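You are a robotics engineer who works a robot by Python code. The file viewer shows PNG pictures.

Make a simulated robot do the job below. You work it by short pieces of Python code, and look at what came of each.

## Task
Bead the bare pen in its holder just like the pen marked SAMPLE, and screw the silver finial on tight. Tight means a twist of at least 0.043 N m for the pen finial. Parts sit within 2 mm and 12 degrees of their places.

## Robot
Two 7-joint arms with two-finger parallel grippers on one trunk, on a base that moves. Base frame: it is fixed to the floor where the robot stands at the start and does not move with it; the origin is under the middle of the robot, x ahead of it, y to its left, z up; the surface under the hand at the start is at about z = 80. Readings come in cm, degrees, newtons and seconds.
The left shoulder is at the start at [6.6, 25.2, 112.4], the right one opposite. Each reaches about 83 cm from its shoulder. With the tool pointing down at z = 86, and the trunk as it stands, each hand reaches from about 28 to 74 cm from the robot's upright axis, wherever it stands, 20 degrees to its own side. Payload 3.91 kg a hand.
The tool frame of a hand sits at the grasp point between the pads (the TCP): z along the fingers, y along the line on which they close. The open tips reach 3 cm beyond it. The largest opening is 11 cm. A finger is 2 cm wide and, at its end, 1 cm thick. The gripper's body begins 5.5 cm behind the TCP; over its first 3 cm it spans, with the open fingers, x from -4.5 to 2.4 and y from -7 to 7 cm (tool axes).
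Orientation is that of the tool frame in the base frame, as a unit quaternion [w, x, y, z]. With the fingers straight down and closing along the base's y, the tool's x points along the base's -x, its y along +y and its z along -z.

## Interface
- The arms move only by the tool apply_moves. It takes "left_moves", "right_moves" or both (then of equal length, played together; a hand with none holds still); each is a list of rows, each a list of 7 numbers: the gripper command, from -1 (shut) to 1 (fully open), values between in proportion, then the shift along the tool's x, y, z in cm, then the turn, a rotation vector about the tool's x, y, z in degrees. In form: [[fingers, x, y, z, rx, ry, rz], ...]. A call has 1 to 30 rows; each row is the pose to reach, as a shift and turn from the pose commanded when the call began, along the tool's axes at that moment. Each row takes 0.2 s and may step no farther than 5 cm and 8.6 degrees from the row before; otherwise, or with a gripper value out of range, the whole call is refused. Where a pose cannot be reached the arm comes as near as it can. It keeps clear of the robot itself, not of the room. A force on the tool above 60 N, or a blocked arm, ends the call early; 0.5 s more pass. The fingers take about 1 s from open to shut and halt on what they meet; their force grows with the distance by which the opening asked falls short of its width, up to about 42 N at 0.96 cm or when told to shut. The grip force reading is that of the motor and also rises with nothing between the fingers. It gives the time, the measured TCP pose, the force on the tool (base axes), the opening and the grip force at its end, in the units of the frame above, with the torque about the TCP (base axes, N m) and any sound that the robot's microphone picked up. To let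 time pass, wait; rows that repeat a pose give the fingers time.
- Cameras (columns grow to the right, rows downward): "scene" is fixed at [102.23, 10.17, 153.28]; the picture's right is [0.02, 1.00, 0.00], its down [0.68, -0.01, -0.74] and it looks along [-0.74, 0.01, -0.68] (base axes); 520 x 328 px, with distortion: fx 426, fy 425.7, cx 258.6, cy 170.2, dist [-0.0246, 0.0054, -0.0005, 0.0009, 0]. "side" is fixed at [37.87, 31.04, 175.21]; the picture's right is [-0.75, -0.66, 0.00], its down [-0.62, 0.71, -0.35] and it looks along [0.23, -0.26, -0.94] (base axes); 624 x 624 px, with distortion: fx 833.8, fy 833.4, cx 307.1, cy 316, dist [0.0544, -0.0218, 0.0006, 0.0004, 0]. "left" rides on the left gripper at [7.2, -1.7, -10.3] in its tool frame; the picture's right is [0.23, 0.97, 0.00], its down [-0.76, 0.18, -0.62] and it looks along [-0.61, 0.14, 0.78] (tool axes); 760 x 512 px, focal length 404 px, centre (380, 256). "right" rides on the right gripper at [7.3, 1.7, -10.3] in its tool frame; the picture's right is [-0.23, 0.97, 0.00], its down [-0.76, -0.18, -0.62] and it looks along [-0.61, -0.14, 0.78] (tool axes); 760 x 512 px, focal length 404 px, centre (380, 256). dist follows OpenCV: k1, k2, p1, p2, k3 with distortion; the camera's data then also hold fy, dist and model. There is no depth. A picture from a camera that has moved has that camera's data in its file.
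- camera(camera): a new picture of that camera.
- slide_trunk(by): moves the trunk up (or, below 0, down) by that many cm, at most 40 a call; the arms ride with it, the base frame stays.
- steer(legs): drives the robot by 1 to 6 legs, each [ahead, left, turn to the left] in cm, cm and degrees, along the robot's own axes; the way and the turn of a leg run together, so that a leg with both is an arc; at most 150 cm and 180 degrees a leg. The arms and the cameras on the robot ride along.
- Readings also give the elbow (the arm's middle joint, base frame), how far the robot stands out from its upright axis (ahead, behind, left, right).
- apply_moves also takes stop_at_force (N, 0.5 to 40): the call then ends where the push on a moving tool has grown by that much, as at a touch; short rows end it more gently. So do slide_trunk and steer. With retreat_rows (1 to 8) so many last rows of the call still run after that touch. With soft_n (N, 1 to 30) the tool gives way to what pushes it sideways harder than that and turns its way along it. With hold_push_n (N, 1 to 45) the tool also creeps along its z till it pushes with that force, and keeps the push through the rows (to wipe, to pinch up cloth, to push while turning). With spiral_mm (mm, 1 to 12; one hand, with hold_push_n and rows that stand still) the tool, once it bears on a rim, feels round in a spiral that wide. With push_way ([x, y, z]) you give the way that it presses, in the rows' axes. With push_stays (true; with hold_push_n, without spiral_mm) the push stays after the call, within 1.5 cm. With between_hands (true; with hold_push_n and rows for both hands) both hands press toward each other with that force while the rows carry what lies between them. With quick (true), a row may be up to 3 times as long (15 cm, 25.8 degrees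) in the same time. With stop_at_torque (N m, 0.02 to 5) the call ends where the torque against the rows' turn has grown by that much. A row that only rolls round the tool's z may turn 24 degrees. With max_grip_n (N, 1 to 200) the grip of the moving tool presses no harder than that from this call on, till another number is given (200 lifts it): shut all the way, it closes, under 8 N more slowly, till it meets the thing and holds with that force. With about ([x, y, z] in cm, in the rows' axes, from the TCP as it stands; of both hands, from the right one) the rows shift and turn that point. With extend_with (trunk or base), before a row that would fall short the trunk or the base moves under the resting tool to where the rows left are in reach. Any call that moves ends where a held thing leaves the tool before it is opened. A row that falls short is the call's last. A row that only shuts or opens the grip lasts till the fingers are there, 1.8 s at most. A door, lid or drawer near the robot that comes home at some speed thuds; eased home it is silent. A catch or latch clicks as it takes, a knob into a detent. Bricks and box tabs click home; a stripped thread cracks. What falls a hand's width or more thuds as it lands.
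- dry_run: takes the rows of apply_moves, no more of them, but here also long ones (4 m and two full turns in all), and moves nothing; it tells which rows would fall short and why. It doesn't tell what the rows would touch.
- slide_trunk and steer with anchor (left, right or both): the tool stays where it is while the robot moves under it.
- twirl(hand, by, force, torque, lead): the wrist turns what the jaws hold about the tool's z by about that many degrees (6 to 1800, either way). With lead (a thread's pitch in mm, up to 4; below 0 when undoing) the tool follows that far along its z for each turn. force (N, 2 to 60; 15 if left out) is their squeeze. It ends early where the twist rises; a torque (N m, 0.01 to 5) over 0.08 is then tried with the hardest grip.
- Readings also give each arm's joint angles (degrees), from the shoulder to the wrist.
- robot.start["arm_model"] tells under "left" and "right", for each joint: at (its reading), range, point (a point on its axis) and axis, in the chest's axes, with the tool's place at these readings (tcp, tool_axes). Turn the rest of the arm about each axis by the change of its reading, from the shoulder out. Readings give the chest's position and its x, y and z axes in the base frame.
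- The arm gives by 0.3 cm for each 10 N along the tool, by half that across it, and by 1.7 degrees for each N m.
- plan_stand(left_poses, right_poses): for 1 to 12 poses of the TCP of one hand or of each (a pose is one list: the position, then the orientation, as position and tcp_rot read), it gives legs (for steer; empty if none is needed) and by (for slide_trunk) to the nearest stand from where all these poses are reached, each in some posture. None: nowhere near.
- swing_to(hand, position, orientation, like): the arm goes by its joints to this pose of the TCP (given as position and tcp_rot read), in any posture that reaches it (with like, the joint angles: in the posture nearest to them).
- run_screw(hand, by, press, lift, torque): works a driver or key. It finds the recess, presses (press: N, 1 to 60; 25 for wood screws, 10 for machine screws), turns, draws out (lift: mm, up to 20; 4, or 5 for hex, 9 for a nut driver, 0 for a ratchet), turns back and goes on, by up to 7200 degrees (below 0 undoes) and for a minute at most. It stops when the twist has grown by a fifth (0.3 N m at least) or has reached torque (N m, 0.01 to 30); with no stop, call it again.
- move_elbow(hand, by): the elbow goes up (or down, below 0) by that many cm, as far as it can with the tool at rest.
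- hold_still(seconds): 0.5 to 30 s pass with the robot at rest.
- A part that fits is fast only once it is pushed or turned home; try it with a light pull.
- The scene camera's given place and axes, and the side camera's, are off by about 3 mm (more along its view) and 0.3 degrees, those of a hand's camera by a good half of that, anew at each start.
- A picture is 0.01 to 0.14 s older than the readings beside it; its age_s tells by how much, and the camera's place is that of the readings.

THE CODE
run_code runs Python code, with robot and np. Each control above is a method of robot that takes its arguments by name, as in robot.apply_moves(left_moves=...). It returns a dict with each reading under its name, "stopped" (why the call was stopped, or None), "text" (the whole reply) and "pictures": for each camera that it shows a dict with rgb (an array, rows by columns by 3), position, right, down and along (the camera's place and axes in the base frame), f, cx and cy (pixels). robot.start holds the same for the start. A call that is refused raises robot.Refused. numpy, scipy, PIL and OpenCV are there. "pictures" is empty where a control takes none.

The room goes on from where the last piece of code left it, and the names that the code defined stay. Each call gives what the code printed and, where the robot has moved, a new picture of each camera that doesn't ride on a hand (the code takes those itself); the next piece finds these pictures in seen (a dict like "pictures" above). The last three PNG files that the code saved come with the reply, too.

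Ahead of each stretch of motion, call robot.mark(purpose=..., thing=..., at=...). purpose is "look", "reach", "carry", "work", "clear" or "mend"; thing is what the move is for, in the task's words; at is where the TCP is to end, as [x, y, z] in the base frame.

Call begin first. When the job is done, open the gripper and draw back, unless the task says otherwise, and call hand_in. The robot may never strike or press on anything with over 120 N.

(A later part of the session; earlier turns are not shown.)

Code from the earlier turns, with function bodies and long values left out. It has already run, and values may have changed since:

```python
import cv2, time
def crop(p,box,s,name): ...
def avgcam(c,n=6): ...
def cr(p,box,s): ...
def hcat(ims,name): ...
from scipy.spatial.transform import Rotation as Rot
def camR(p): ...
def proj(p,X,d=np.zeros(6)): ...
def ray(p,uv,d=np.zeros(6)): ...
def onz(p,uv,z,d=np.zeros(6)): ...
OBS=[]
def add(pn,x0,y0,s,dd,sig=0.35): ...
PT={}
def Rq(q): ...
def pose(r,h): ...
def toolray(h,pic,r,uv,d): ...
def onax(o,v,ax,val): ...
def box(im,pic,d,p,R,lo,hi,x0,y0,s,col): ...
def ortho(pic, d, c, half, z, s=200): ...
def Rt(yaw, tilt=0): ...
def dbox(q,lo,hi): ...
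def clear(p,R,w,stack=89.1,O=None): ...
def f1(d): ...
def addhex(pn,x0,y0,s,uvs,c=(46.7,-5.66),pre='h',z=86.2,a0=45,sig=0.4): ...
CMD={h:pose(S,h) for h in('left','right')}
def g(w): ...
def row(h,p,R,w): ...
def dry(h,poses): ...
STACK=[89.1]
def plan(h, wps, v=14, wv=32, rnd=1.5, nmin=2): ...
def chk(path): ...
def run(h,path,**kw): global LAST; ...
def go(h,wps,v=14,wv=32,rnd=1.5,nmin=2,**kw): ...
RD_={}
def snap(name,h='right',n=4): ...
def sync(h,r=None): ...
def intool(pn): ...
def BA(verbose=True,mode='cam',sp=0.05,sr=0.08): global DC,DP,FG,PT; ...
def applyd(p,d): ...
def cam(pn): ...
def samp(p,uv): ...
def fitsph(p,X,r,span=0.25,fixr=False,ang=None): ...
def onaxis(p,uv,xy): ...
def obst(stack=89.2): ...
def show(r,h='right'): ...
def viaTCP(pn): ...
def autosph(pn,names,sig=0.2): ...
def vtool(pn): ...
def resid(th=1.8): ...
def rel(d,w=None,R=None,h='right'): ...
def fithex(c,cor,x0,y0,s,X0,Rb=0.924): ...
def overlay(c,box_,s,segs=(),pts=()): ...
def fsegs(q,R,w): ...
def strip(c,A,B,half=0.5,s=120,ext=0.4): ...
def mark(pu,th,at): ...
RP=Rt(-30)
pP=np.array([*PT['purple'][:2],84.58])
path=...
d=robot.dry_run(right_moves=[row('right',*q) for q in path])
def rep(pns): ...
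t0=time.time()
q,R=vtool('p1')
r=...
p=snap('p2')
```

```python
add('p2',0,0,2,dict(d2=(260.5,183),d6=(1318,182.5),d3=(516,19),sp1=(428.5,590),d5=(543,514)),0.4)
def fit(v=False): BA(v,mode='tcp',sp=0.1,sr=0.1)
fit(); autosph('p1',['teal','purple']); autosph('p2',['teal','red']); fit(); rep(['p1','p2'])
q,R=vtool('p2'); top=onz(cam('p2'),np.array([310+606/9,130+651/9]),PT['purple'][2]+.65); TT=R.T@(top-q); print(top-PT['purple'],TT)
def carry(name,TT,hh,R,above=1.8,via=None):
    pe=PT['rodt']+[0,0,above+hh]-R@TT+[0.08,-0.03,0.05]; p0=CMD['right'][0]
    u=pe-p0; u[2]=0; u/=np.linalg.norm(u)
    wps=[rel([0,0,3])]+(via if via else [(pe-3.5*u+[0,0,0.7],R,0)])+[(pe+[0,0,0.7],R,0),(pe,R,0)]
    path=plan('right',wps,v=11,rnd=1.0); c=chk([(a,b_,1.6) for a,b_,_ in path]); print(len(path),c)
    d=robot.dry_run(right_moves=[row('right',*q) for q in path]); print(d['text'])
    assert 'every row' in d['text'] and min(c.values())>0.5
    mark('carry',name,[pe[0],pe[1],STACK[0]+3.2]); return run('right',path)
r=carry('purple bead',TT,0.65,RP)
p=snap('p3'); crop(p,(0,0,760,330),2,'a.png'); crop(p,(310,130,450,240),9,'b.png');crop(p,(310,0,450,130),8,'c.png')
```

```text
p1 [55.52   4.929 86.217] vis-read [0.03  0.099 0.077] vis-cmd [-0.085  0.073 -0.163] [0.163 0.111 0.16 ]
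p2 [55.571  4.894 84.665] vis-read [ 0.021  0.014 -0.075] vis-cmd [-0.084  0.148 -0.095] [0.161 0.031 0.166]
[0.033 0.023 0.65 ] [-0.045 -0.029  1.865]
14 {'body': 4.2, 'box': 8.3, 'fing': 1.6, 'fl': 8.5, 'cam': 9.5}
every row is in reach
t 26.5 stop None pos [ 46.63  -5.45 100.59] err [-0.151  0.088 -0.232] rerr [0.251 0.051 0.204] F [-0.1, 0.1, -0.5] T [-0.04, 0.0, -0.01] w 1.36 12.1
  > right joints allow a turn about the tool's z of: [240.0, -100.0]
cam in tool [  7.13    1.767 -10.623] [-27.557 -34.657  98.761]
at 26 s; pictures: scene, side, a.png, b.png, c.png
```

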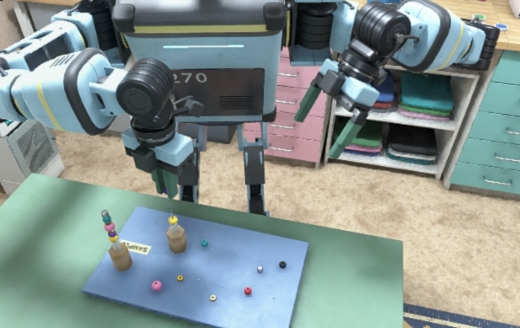

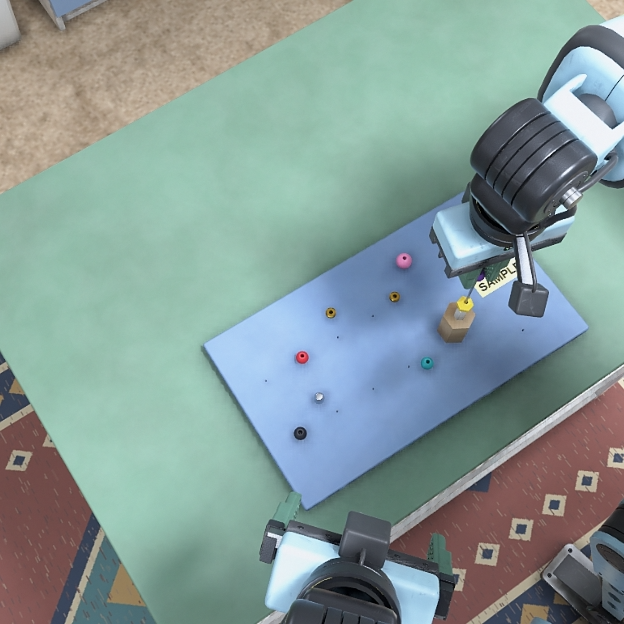

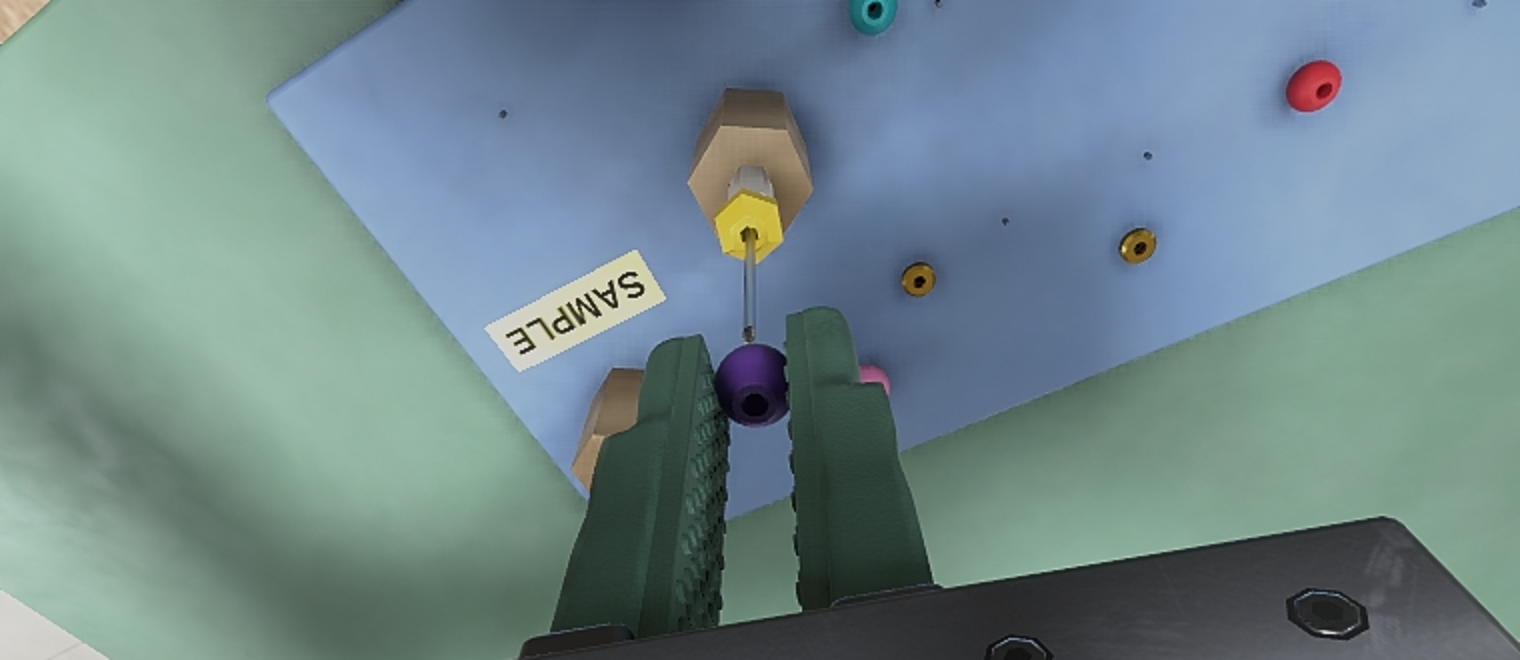

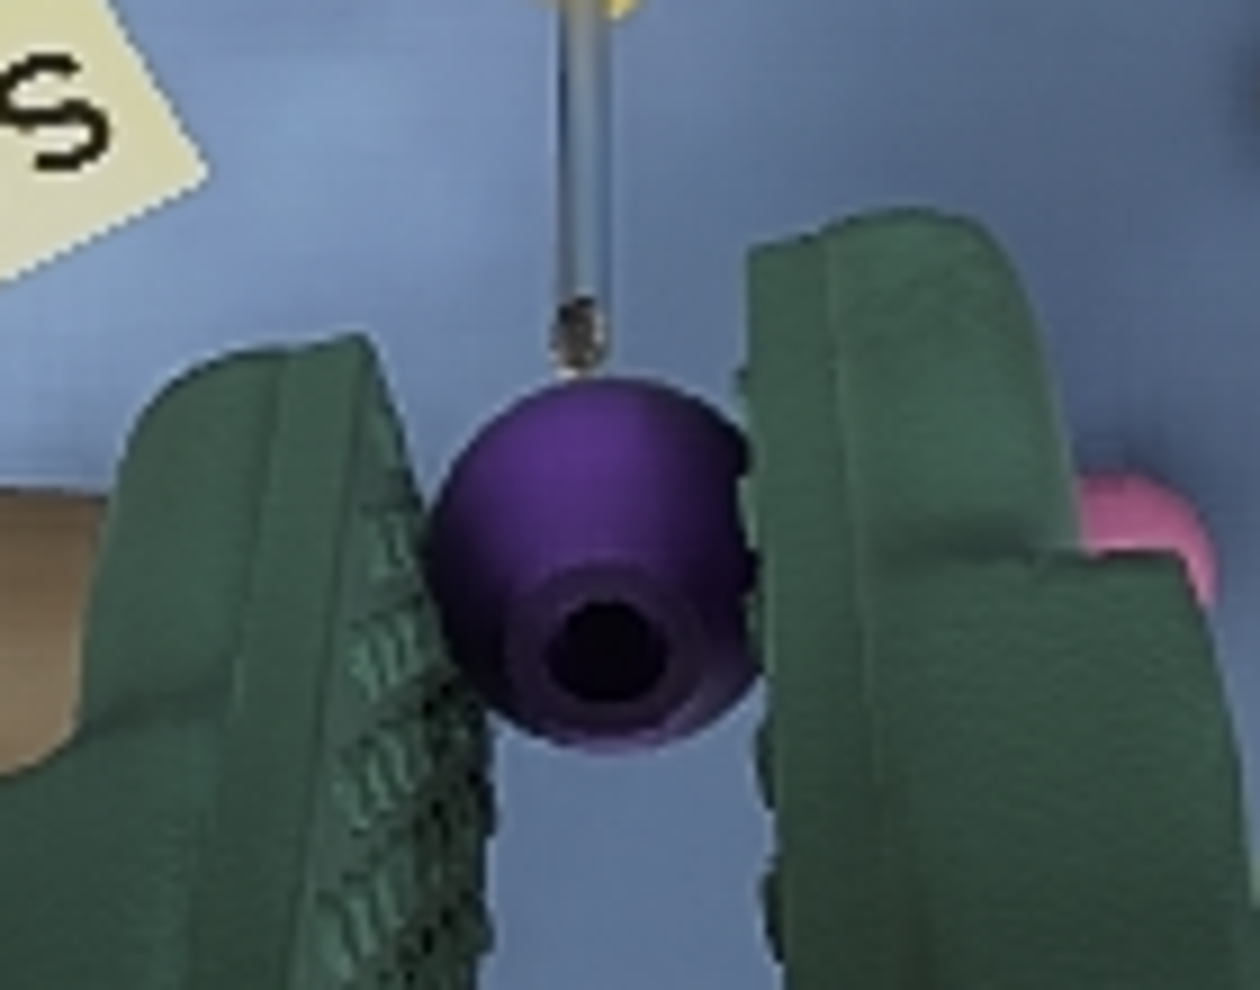

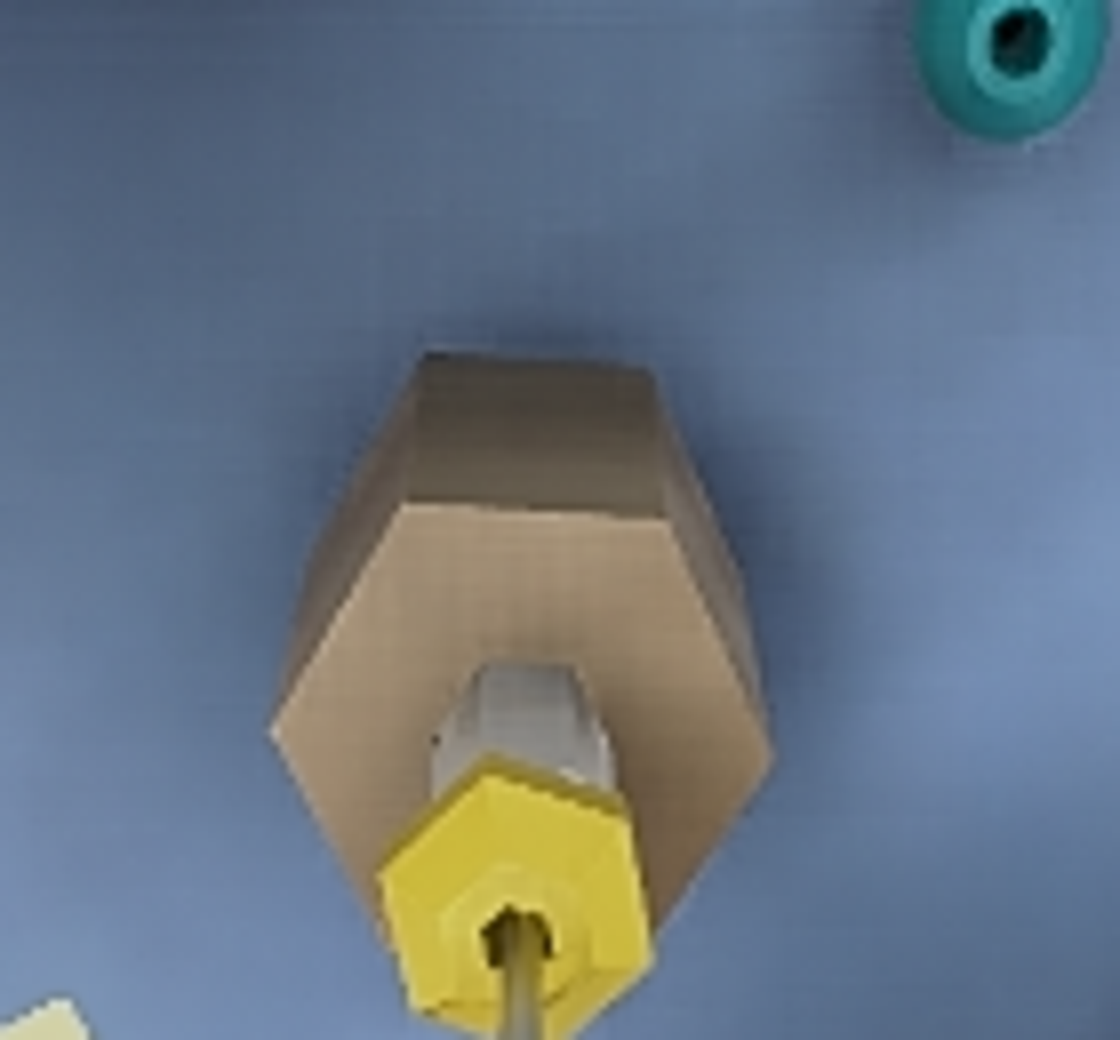

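```python
add('p3',310,0,8,dict(h2=(404,503),h1=(667,520),h0=(776,758),h3=(270,734),hb2=(424,351)),0.25)
add('p3',310,130,9,dict(rodt=(579,364),l4=(212,177)),0.35)
add('p3',0,0,2,dict(d1=(503,114),d5=(1005.5,221),d7=(1148,155.5),sp1=(918.5,279),sp2=(1138,245),l3=(637.5,249),l2=(484,327.5),l1=(519,372)),0.45)
fit();autosph('p3',['red']);fit();resid();rep(['p3'])
def offs(pn,TT,hh):
    q,R=vtool(pn); bot=q+R@TT-[0,0,2*hh]; print('rodt',PT['rodt'],'rodb',PT['rodb'],'move',PT['rodt']-bot); return PT['rodt']-bot
q,R=vtool('p2'); top=onz(cam('p2'),np.array([310+606/9,130+651/9]),PT['purple'][2]+.65); TT=R.T@(top-q); print(TT)
mv=offs('p3',TT,.65)
q,R=vtool('p3');ctr=q+R@TT-[0,0,.65];print(fitsph(cam('p3'),ctr,.745,0.12)[0]-ctr)
```

```text
y1 rodt [545.286 139.429] [0.671 0.182]
y2 sa [256.2  97. ] [ 0.556 -0.01 ]
p3 [ 46.773  -5.43  100.698] vis-read [0.143 0.02  0.108] vis-cmd [-0.008  0.108 -0.124] [ 0.174 -0.102  0.14 ]
[-0.042 -0.028  1.85 ]
rodt [46.712 -5.553 96.449] rodb [46.732 -5.561 89.284] move [-0.087 -0.083 -1.098]
[ 0.012  0.013 -0.   ]
at 26 s; pictures: none, as the robot has not moved
```

```python
def thread(mv,seat,left=0.2,f=3):
    gap=-mv[2]; tot=gap+PT['rodt'][2]-seat-left; zs=[]; z=0
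    while z<tot-1e-6:
        st=0.15 if not zs else 0.28 if z<gap-0.45 else 0.16 if z<gap+0.35 else 0.3 if z<gap+0.7 else 0.5
        if tot-z<0.7: st=min(st,0.3)
        z=min(tot,z+st); zs.append(z)
    lean=(PT['rodb']-PT['rodt'])/7.17
    return run('right',[rel([mv[0]+lean[0]*max(0,z-gap),mv[1]+lean[1]*max(0,z-gap),-z]) for z in zs],stop_at_force=f)
r=thread(mv,PT['rodb'][2]+1.3)
p=snap('p4'); a=cr(p,(290,60,460,270),5); p=snap('l6','left'); hcat([a,cr(p,(250,150,350,280),8)],'a.png')
```

```text
t 30.9 stop None pos [46.73 -5.47 94.02] err [ 0.02   0.157 -0.038] rerr [0.251 0.051 0.204] F [-0.2, 0.3, -0.1] T [0.02, 0.02, -0.01] w 1.36 12.3
  > right joints allow a turn about the tool's z of: [240.0, -100.0]
cam in tool [  7.261   1.633 -10.403] [-27.292 -34.738  98.64 ]
cam in tool [  7.183  -1.678 -10.203] [-32.613 -25.789  73.805]
at 31 s; pictures: scene, side, a.png
```

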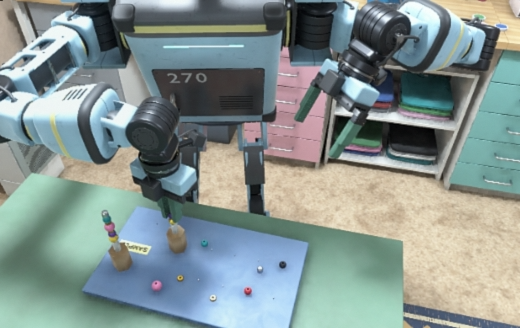

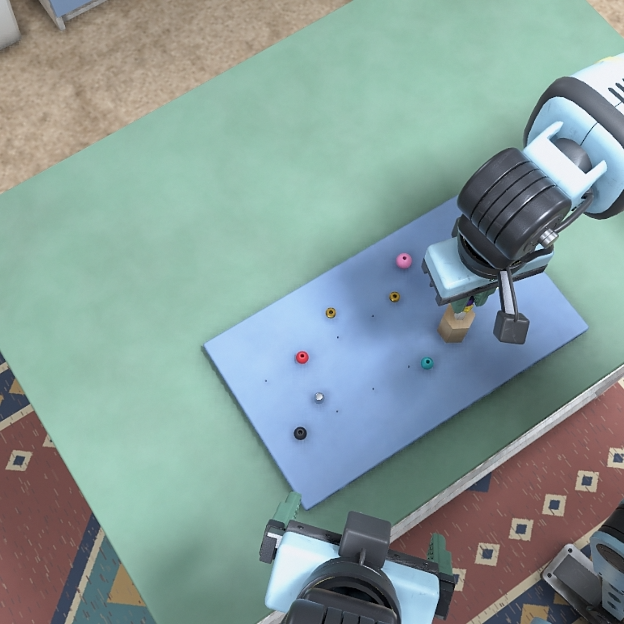

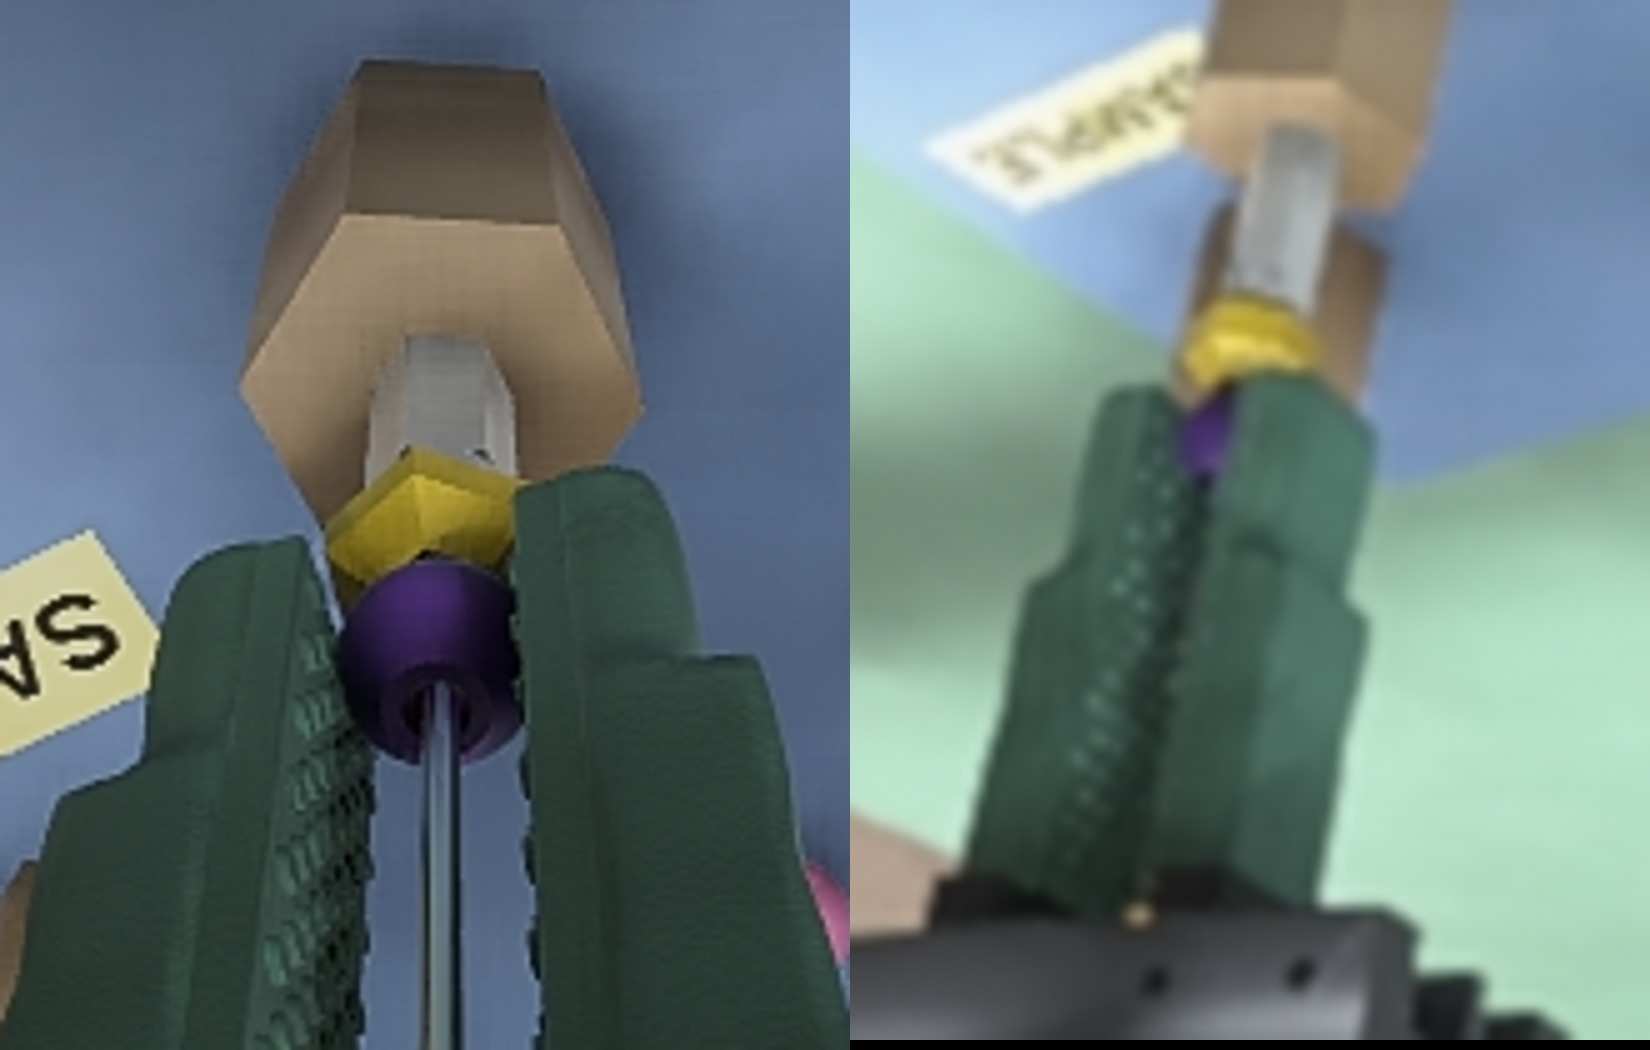

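```python
mark('clear','purple bead',CMD['right'][0]+[2.6,-1.5,1.5])
r=run('right',[rel([0,0,0],2.4)])
STACK[0]=91.9
def reach(name,wps,at,v=11,th=0.1):
    path=plan('right',wps,v=v,wv=34,rnd=1.0); c=chk(path[1:]); print(len(path),c)
    d=robot.dry_run(right_moves=[row('right',*q) for q in path]); print(d['text'])
    assert 'every row' in d['text'] and min(c.values())>th and min(v for k,v in c.items() if k!='fing')>0.9
    mark('reach',name,at); return run('right',path)
f30=-RP[:,0]; pS=np.array([*PT['sp1'][:2],84.6])+[0.06,-0.1,0]
r=reach('gold spacer',[rel(f30*0.8+[0,0,1.5]),rel(f30*3.5+[0,0,1.5]),([pS[0],pS[1],93.5],RP,2.4),(pS+[0,0,1.5],RP,2.4)],pS)
p=snap('s1'); crop(p,(0,0,760,330),2,'a.png'); crop(p,(310,130,450,240),9,'b.png')
```

```text
t 31.5 stop None pos [46.72 -5.47 94.01] err [ 0.01   0.157 -0.048] rerr [0.251 0.051 0.204] F [0.6, 0.9, -0.1] T [0.0, -0.03, 0.0] w 2.36 0.0
  > right joints allow a turn about the tool's z of: [240.0, -100.0]
11 {'body': 2.7, 'box': 5.6, 'fing': 0.4, 'fl': 4.2, 'cam': 3.3}
every row is in reach
t 34.1 stop None pos [54.46 -4.27 86.05] err [-0.122  0.097 -0.05 ] rerr [0.14  0.081 0.204] F [0.0, -0.1, 0.7] T [-0.01, -0.02, -0.01] w 2.36 0.1
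  > right joints allow a turn about the tool's z of: [260.0, -80.0]
cam in tool [  7.267   1.573 -10.55 ] [-27.352 -34.567  98.698]
at 34 s; pictures: scene, side, a.png, b.png
```

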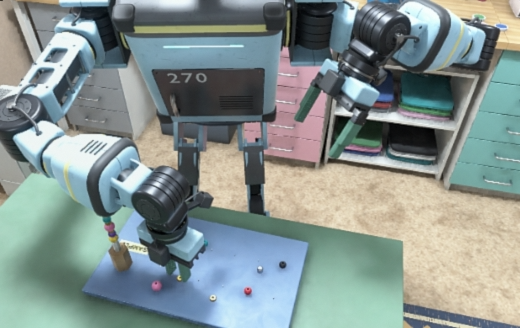

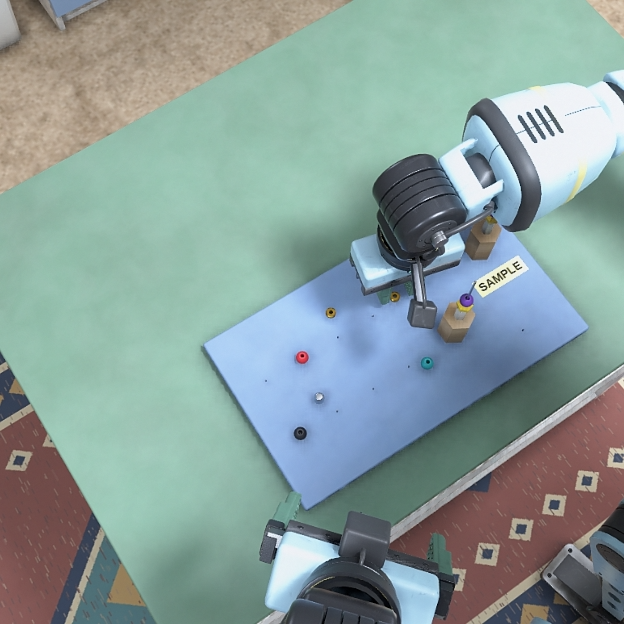

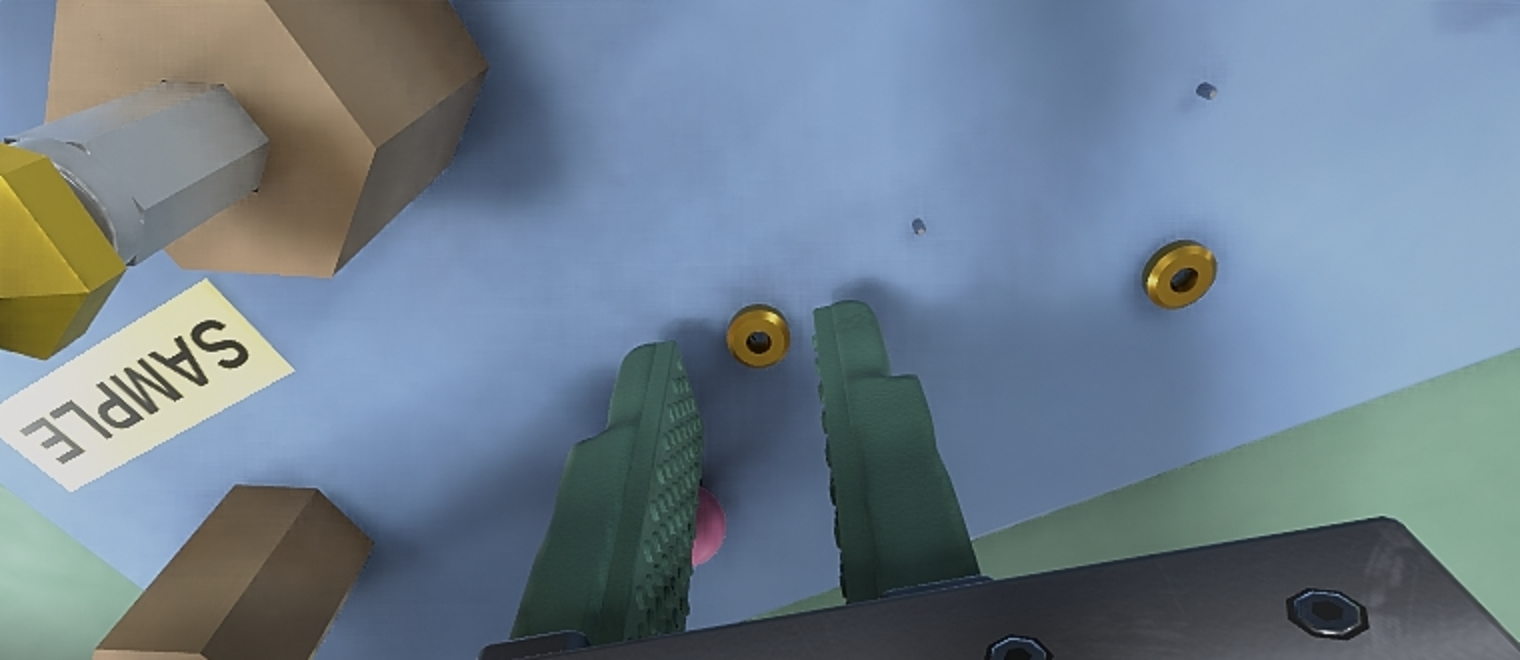

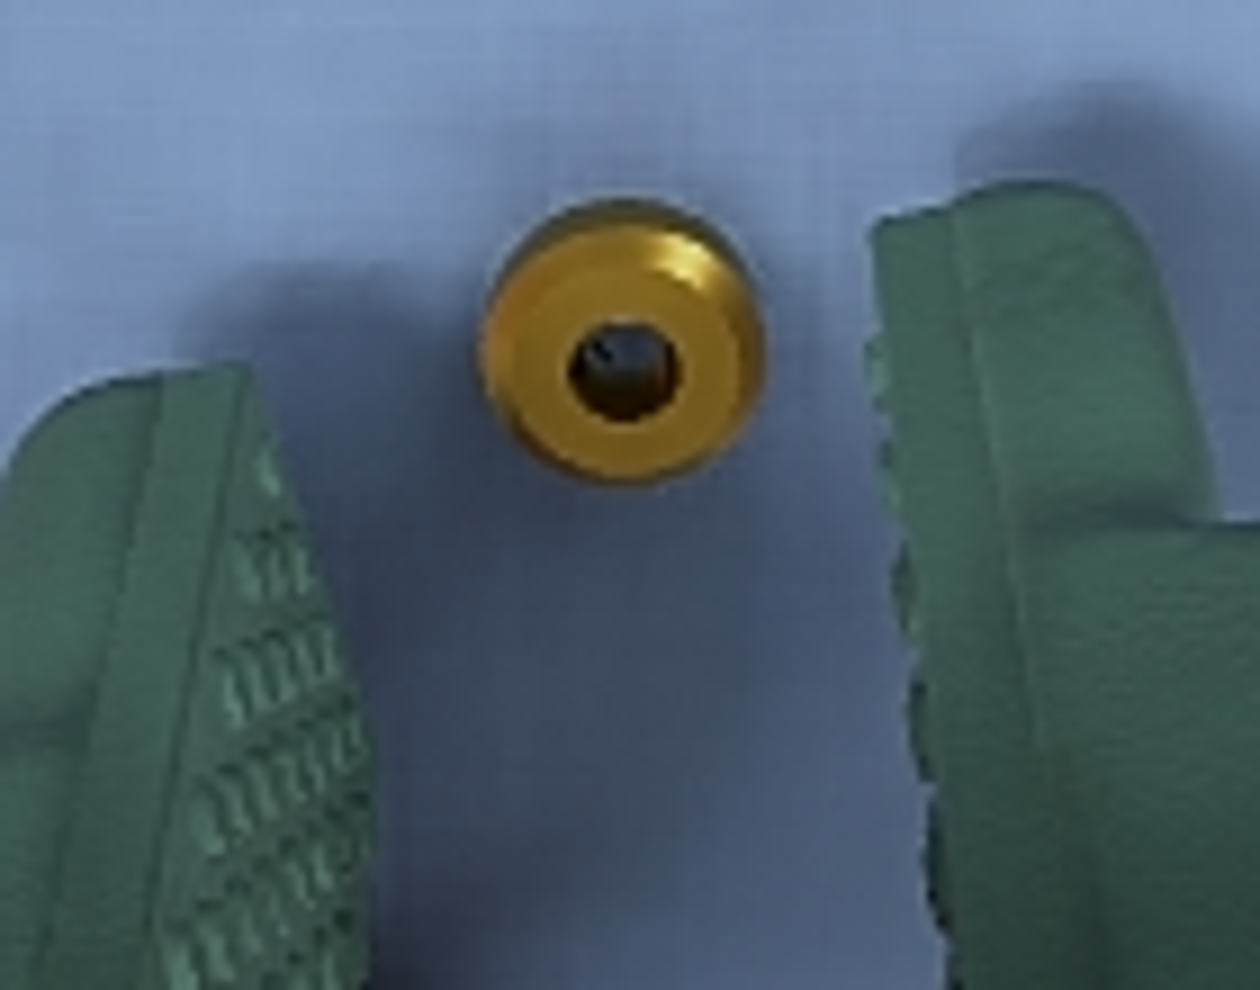

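```python
add('s1',0,0,2,dict(d5=(919,227),d7=(1206.5,91),sp2=(1180,274),l3=(206,278),l4=(295,371),l1=(70,492),h0=(375,148.5),h5=(332,277),sbb=(317,488),sba=(235,484)),0.45)
add('s1',310,130,9,dict(sp1=(624,342)),0.2)
fit();resid();rep(['s1'])
q,R=vtool('s1'); mv=PT['sp1']-R@[0,0,2.76]-q; print(mv,PT['sp1'],PT['sp2'],PT['teal'],PT['sbb'],PT['hb3'])
print(onz(cam('s1'),np.array([310+625/9,130+371/9]),PT['sp1'][2]+.25)-PT['sp1'])
```

```text
y1 rodt [545.286 139.429] [0.649 0.193]
y2 sa [256.2  97. ] [0.557 0.005]
s1 [54.499 -4.309 86.098] vis-read [ 0.039 -0.039  0.048] vis-cmd [-0.083  0.058 -0.002] [0.026 0.052 0.206]
[ 0.022  0.05  -1.583] [54.518 -4.258 81.755] [58.97   2.389 81.768] [46.364 -0.117 82.141] [ 50.473 -14.369  81.519] [45.444 -6.773 81.478]
[ 0.012 -0.004  0.25 ]
at 34 s; pictures: none, as the robot has not moved
```

```python
r=run('right',[rel([0.02,0.03,-z]) for z in (0.25,0.65,1.0,1.25,1.42,1.53,1.6)],stop_at_force=3)
if not r['stopped']:
    r=run('right',[rel([0,0,0],0)],max_grip_n=14)
p=snap('s2'); crop(p,(0,0,760,330),2,'a.png'); crop(p,(310,130,450,240),9,'b.png')
```

```text
t 35.9 stop None pos [54.47 -4.42 84.65] err [-0.132 -0.083  0.15 ] rerr [0.14  0.081 0.204] F [-0.2, 0.6, 3.1] T [-0.05, 0.03, -0.01] w 2.36 0.0
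  > right joints allow a turn about the tool's z of: [260.0, -80.0]
t 37.1 stop None pos [54.46 -4.41 84.65] err [-0.142 -0.073  0.15 ] rerr [0.    0.    0.204] F [-0.4, -0.9, 2.7] T [-0.02, 0.03, -0.01] w 1.13 13.4
  > right joints allow a turn about the tool's z of: [260.0, -80.0]
cam in tool [  7.272   1.713 -10.47 ] [-27.467 -34.429  98.723]
at 37 s; pictures: scene, side, a.png, b.png
```

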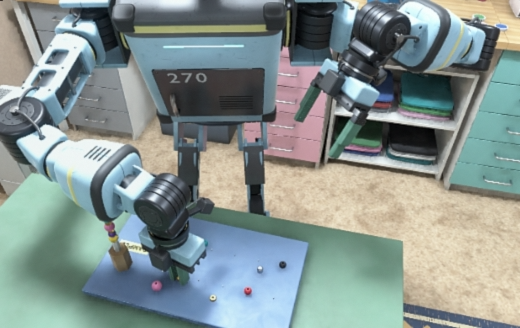

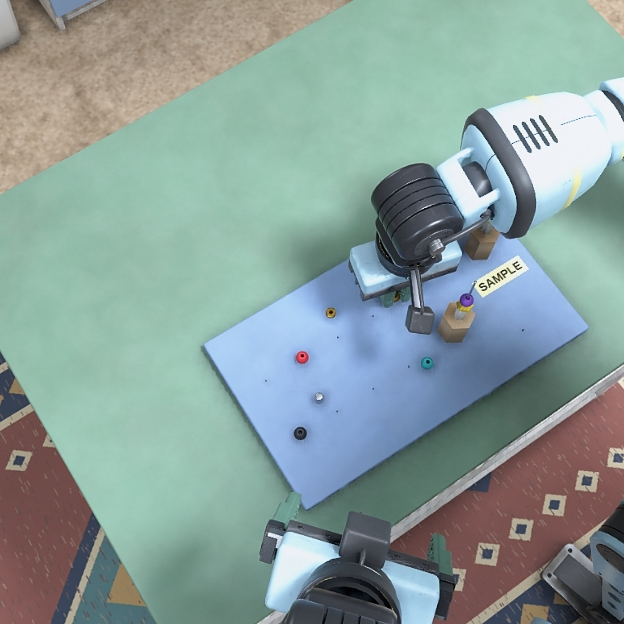

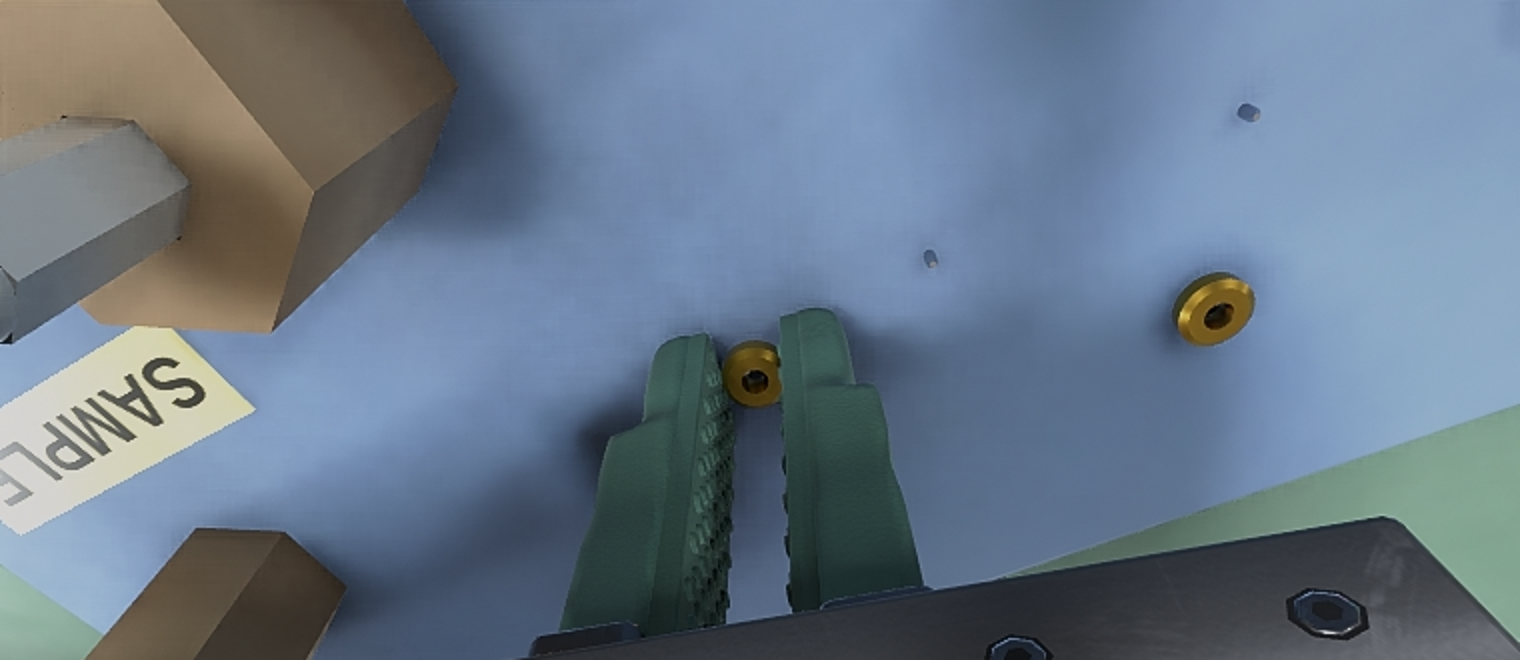

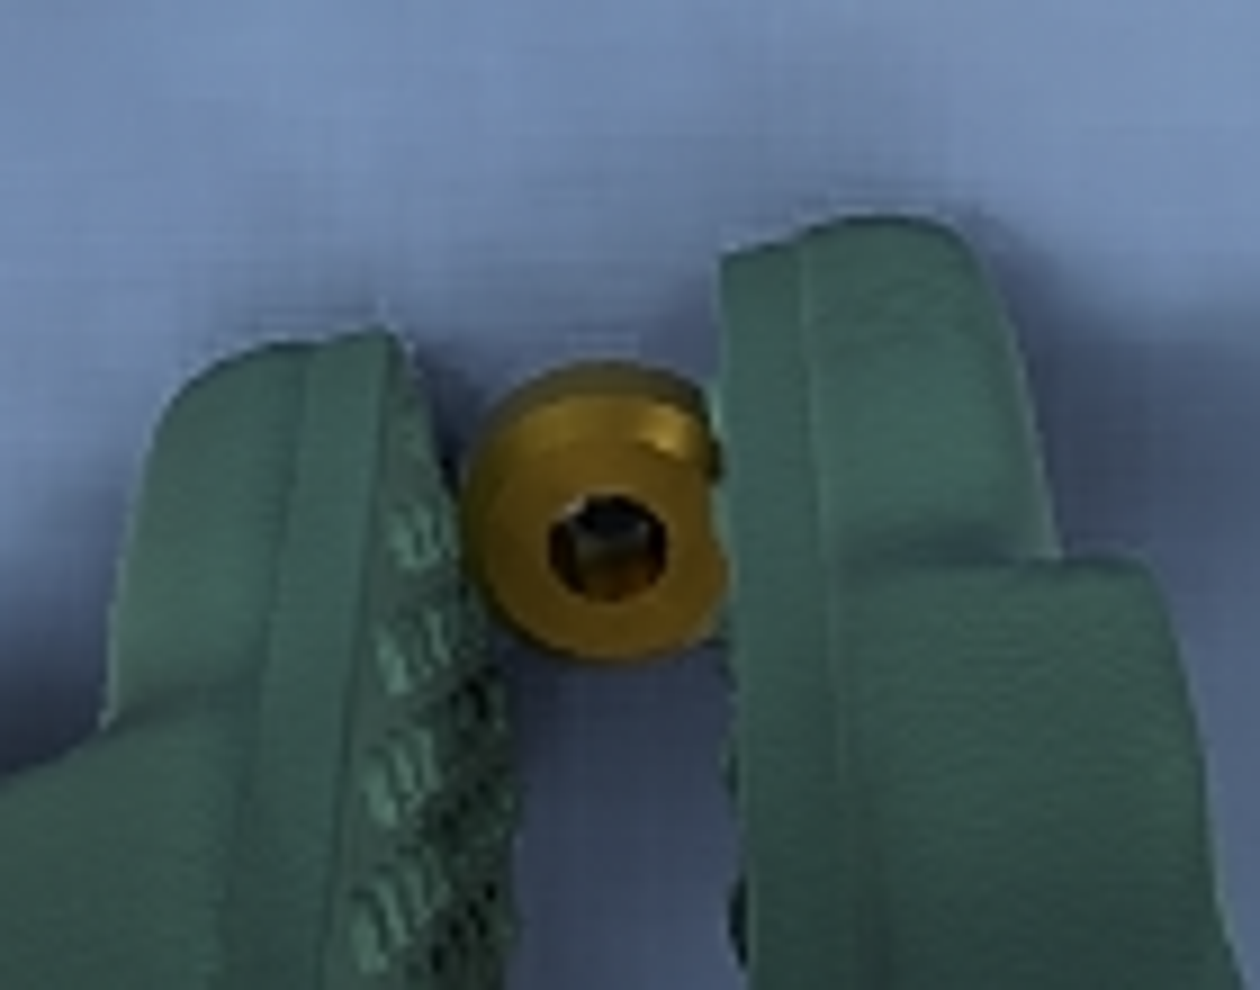

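```python
add('s2',0,0,2,dict(d5=(930.5,259),d7=(1249,112.5),sp2=(1214,309),l4=(257,410),l1=(20,536),h0=(314,192),h5=(272,333),sbb=(285,532),sba=(196,528)),0.45)
fit();rep(['s2'])
q,R=vtool('s2'); top=onz(cam('s2'),np.array([310+607/9,130+548/9]),PT['sp1'][2]+.25); TT=R.T@(top-q); print(top-PT['sp1'],TT)
def carry(name,TT,hh,R,above=1.8,up=6,bias=(0.03,-0.1,0.1)):
    pe=PT['rodt']+[0,0,above+hh]-R@TT+bias; p0=CMD['right'][0]
    u=pe-p0; u[2]=0; u/=np.linalg.norm(u)
    wps=[rel([0,0,up]),(pe-3.5*u+[0,0,0.6],R,0),(pe+[0,0,0.6],R,0),(pe,R,0)]
    path=plan('right',wps,v=11,rnd=1.0); c=chk([(a,b_,1.6) for a,b_,_ in path]); print(len(path),c)
    d=robot.dry_run(right_moves=[row('right',*q) for q in path]); print(d['text'])
    assert 'every row' in d['text'] and min(c.values())>0.7
    mark('carry',name,[pe[0],pe[1],STACK[0]+3.2]); return run('right',path)
r=carry('gold spacer',TT,0.25,RP,above=1.7)
p=snap('s3'); crop(p,(0,0,760,330),2,'a.png'); crop(p,(310,130,450,240),9,'b.png');crop(p,(310,0,450,130),8,'c.png')
```

```text
s2 [54.512 -4.294 84.565] vis-read [ 0.052  0.116 -0.085] vis-cmd [-0.09   0.043  0.065] [ 0.017 -0.051  0.186]
[-0.013 -0.029  0.25 ] [ 0.015 -0.013  2.543]
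13 {'body': 2.7, 'box': 8.1, 'fing': 1.8, 'fl': 4.2, 'cam': 3.1}
every row is in reach
t 40.3 stop None pos [ 46.78  -5.76 100.93] err [ 0.031 -0.101 -0.118] rerr [0.2   0.303 0.204] F [-0.3, -0.1, -0.3] T [-0.01, 0.02, 0.01] w 1.13 13.4
  > right joints allow a turn about the tool's z of: [240.0, -100.0]
cam in tool [  7.46    1.808 -10.452] [-27.452 -34.765  98.674]
at 40 s; pictures: scene, side, a.png, b.png, c.png
```

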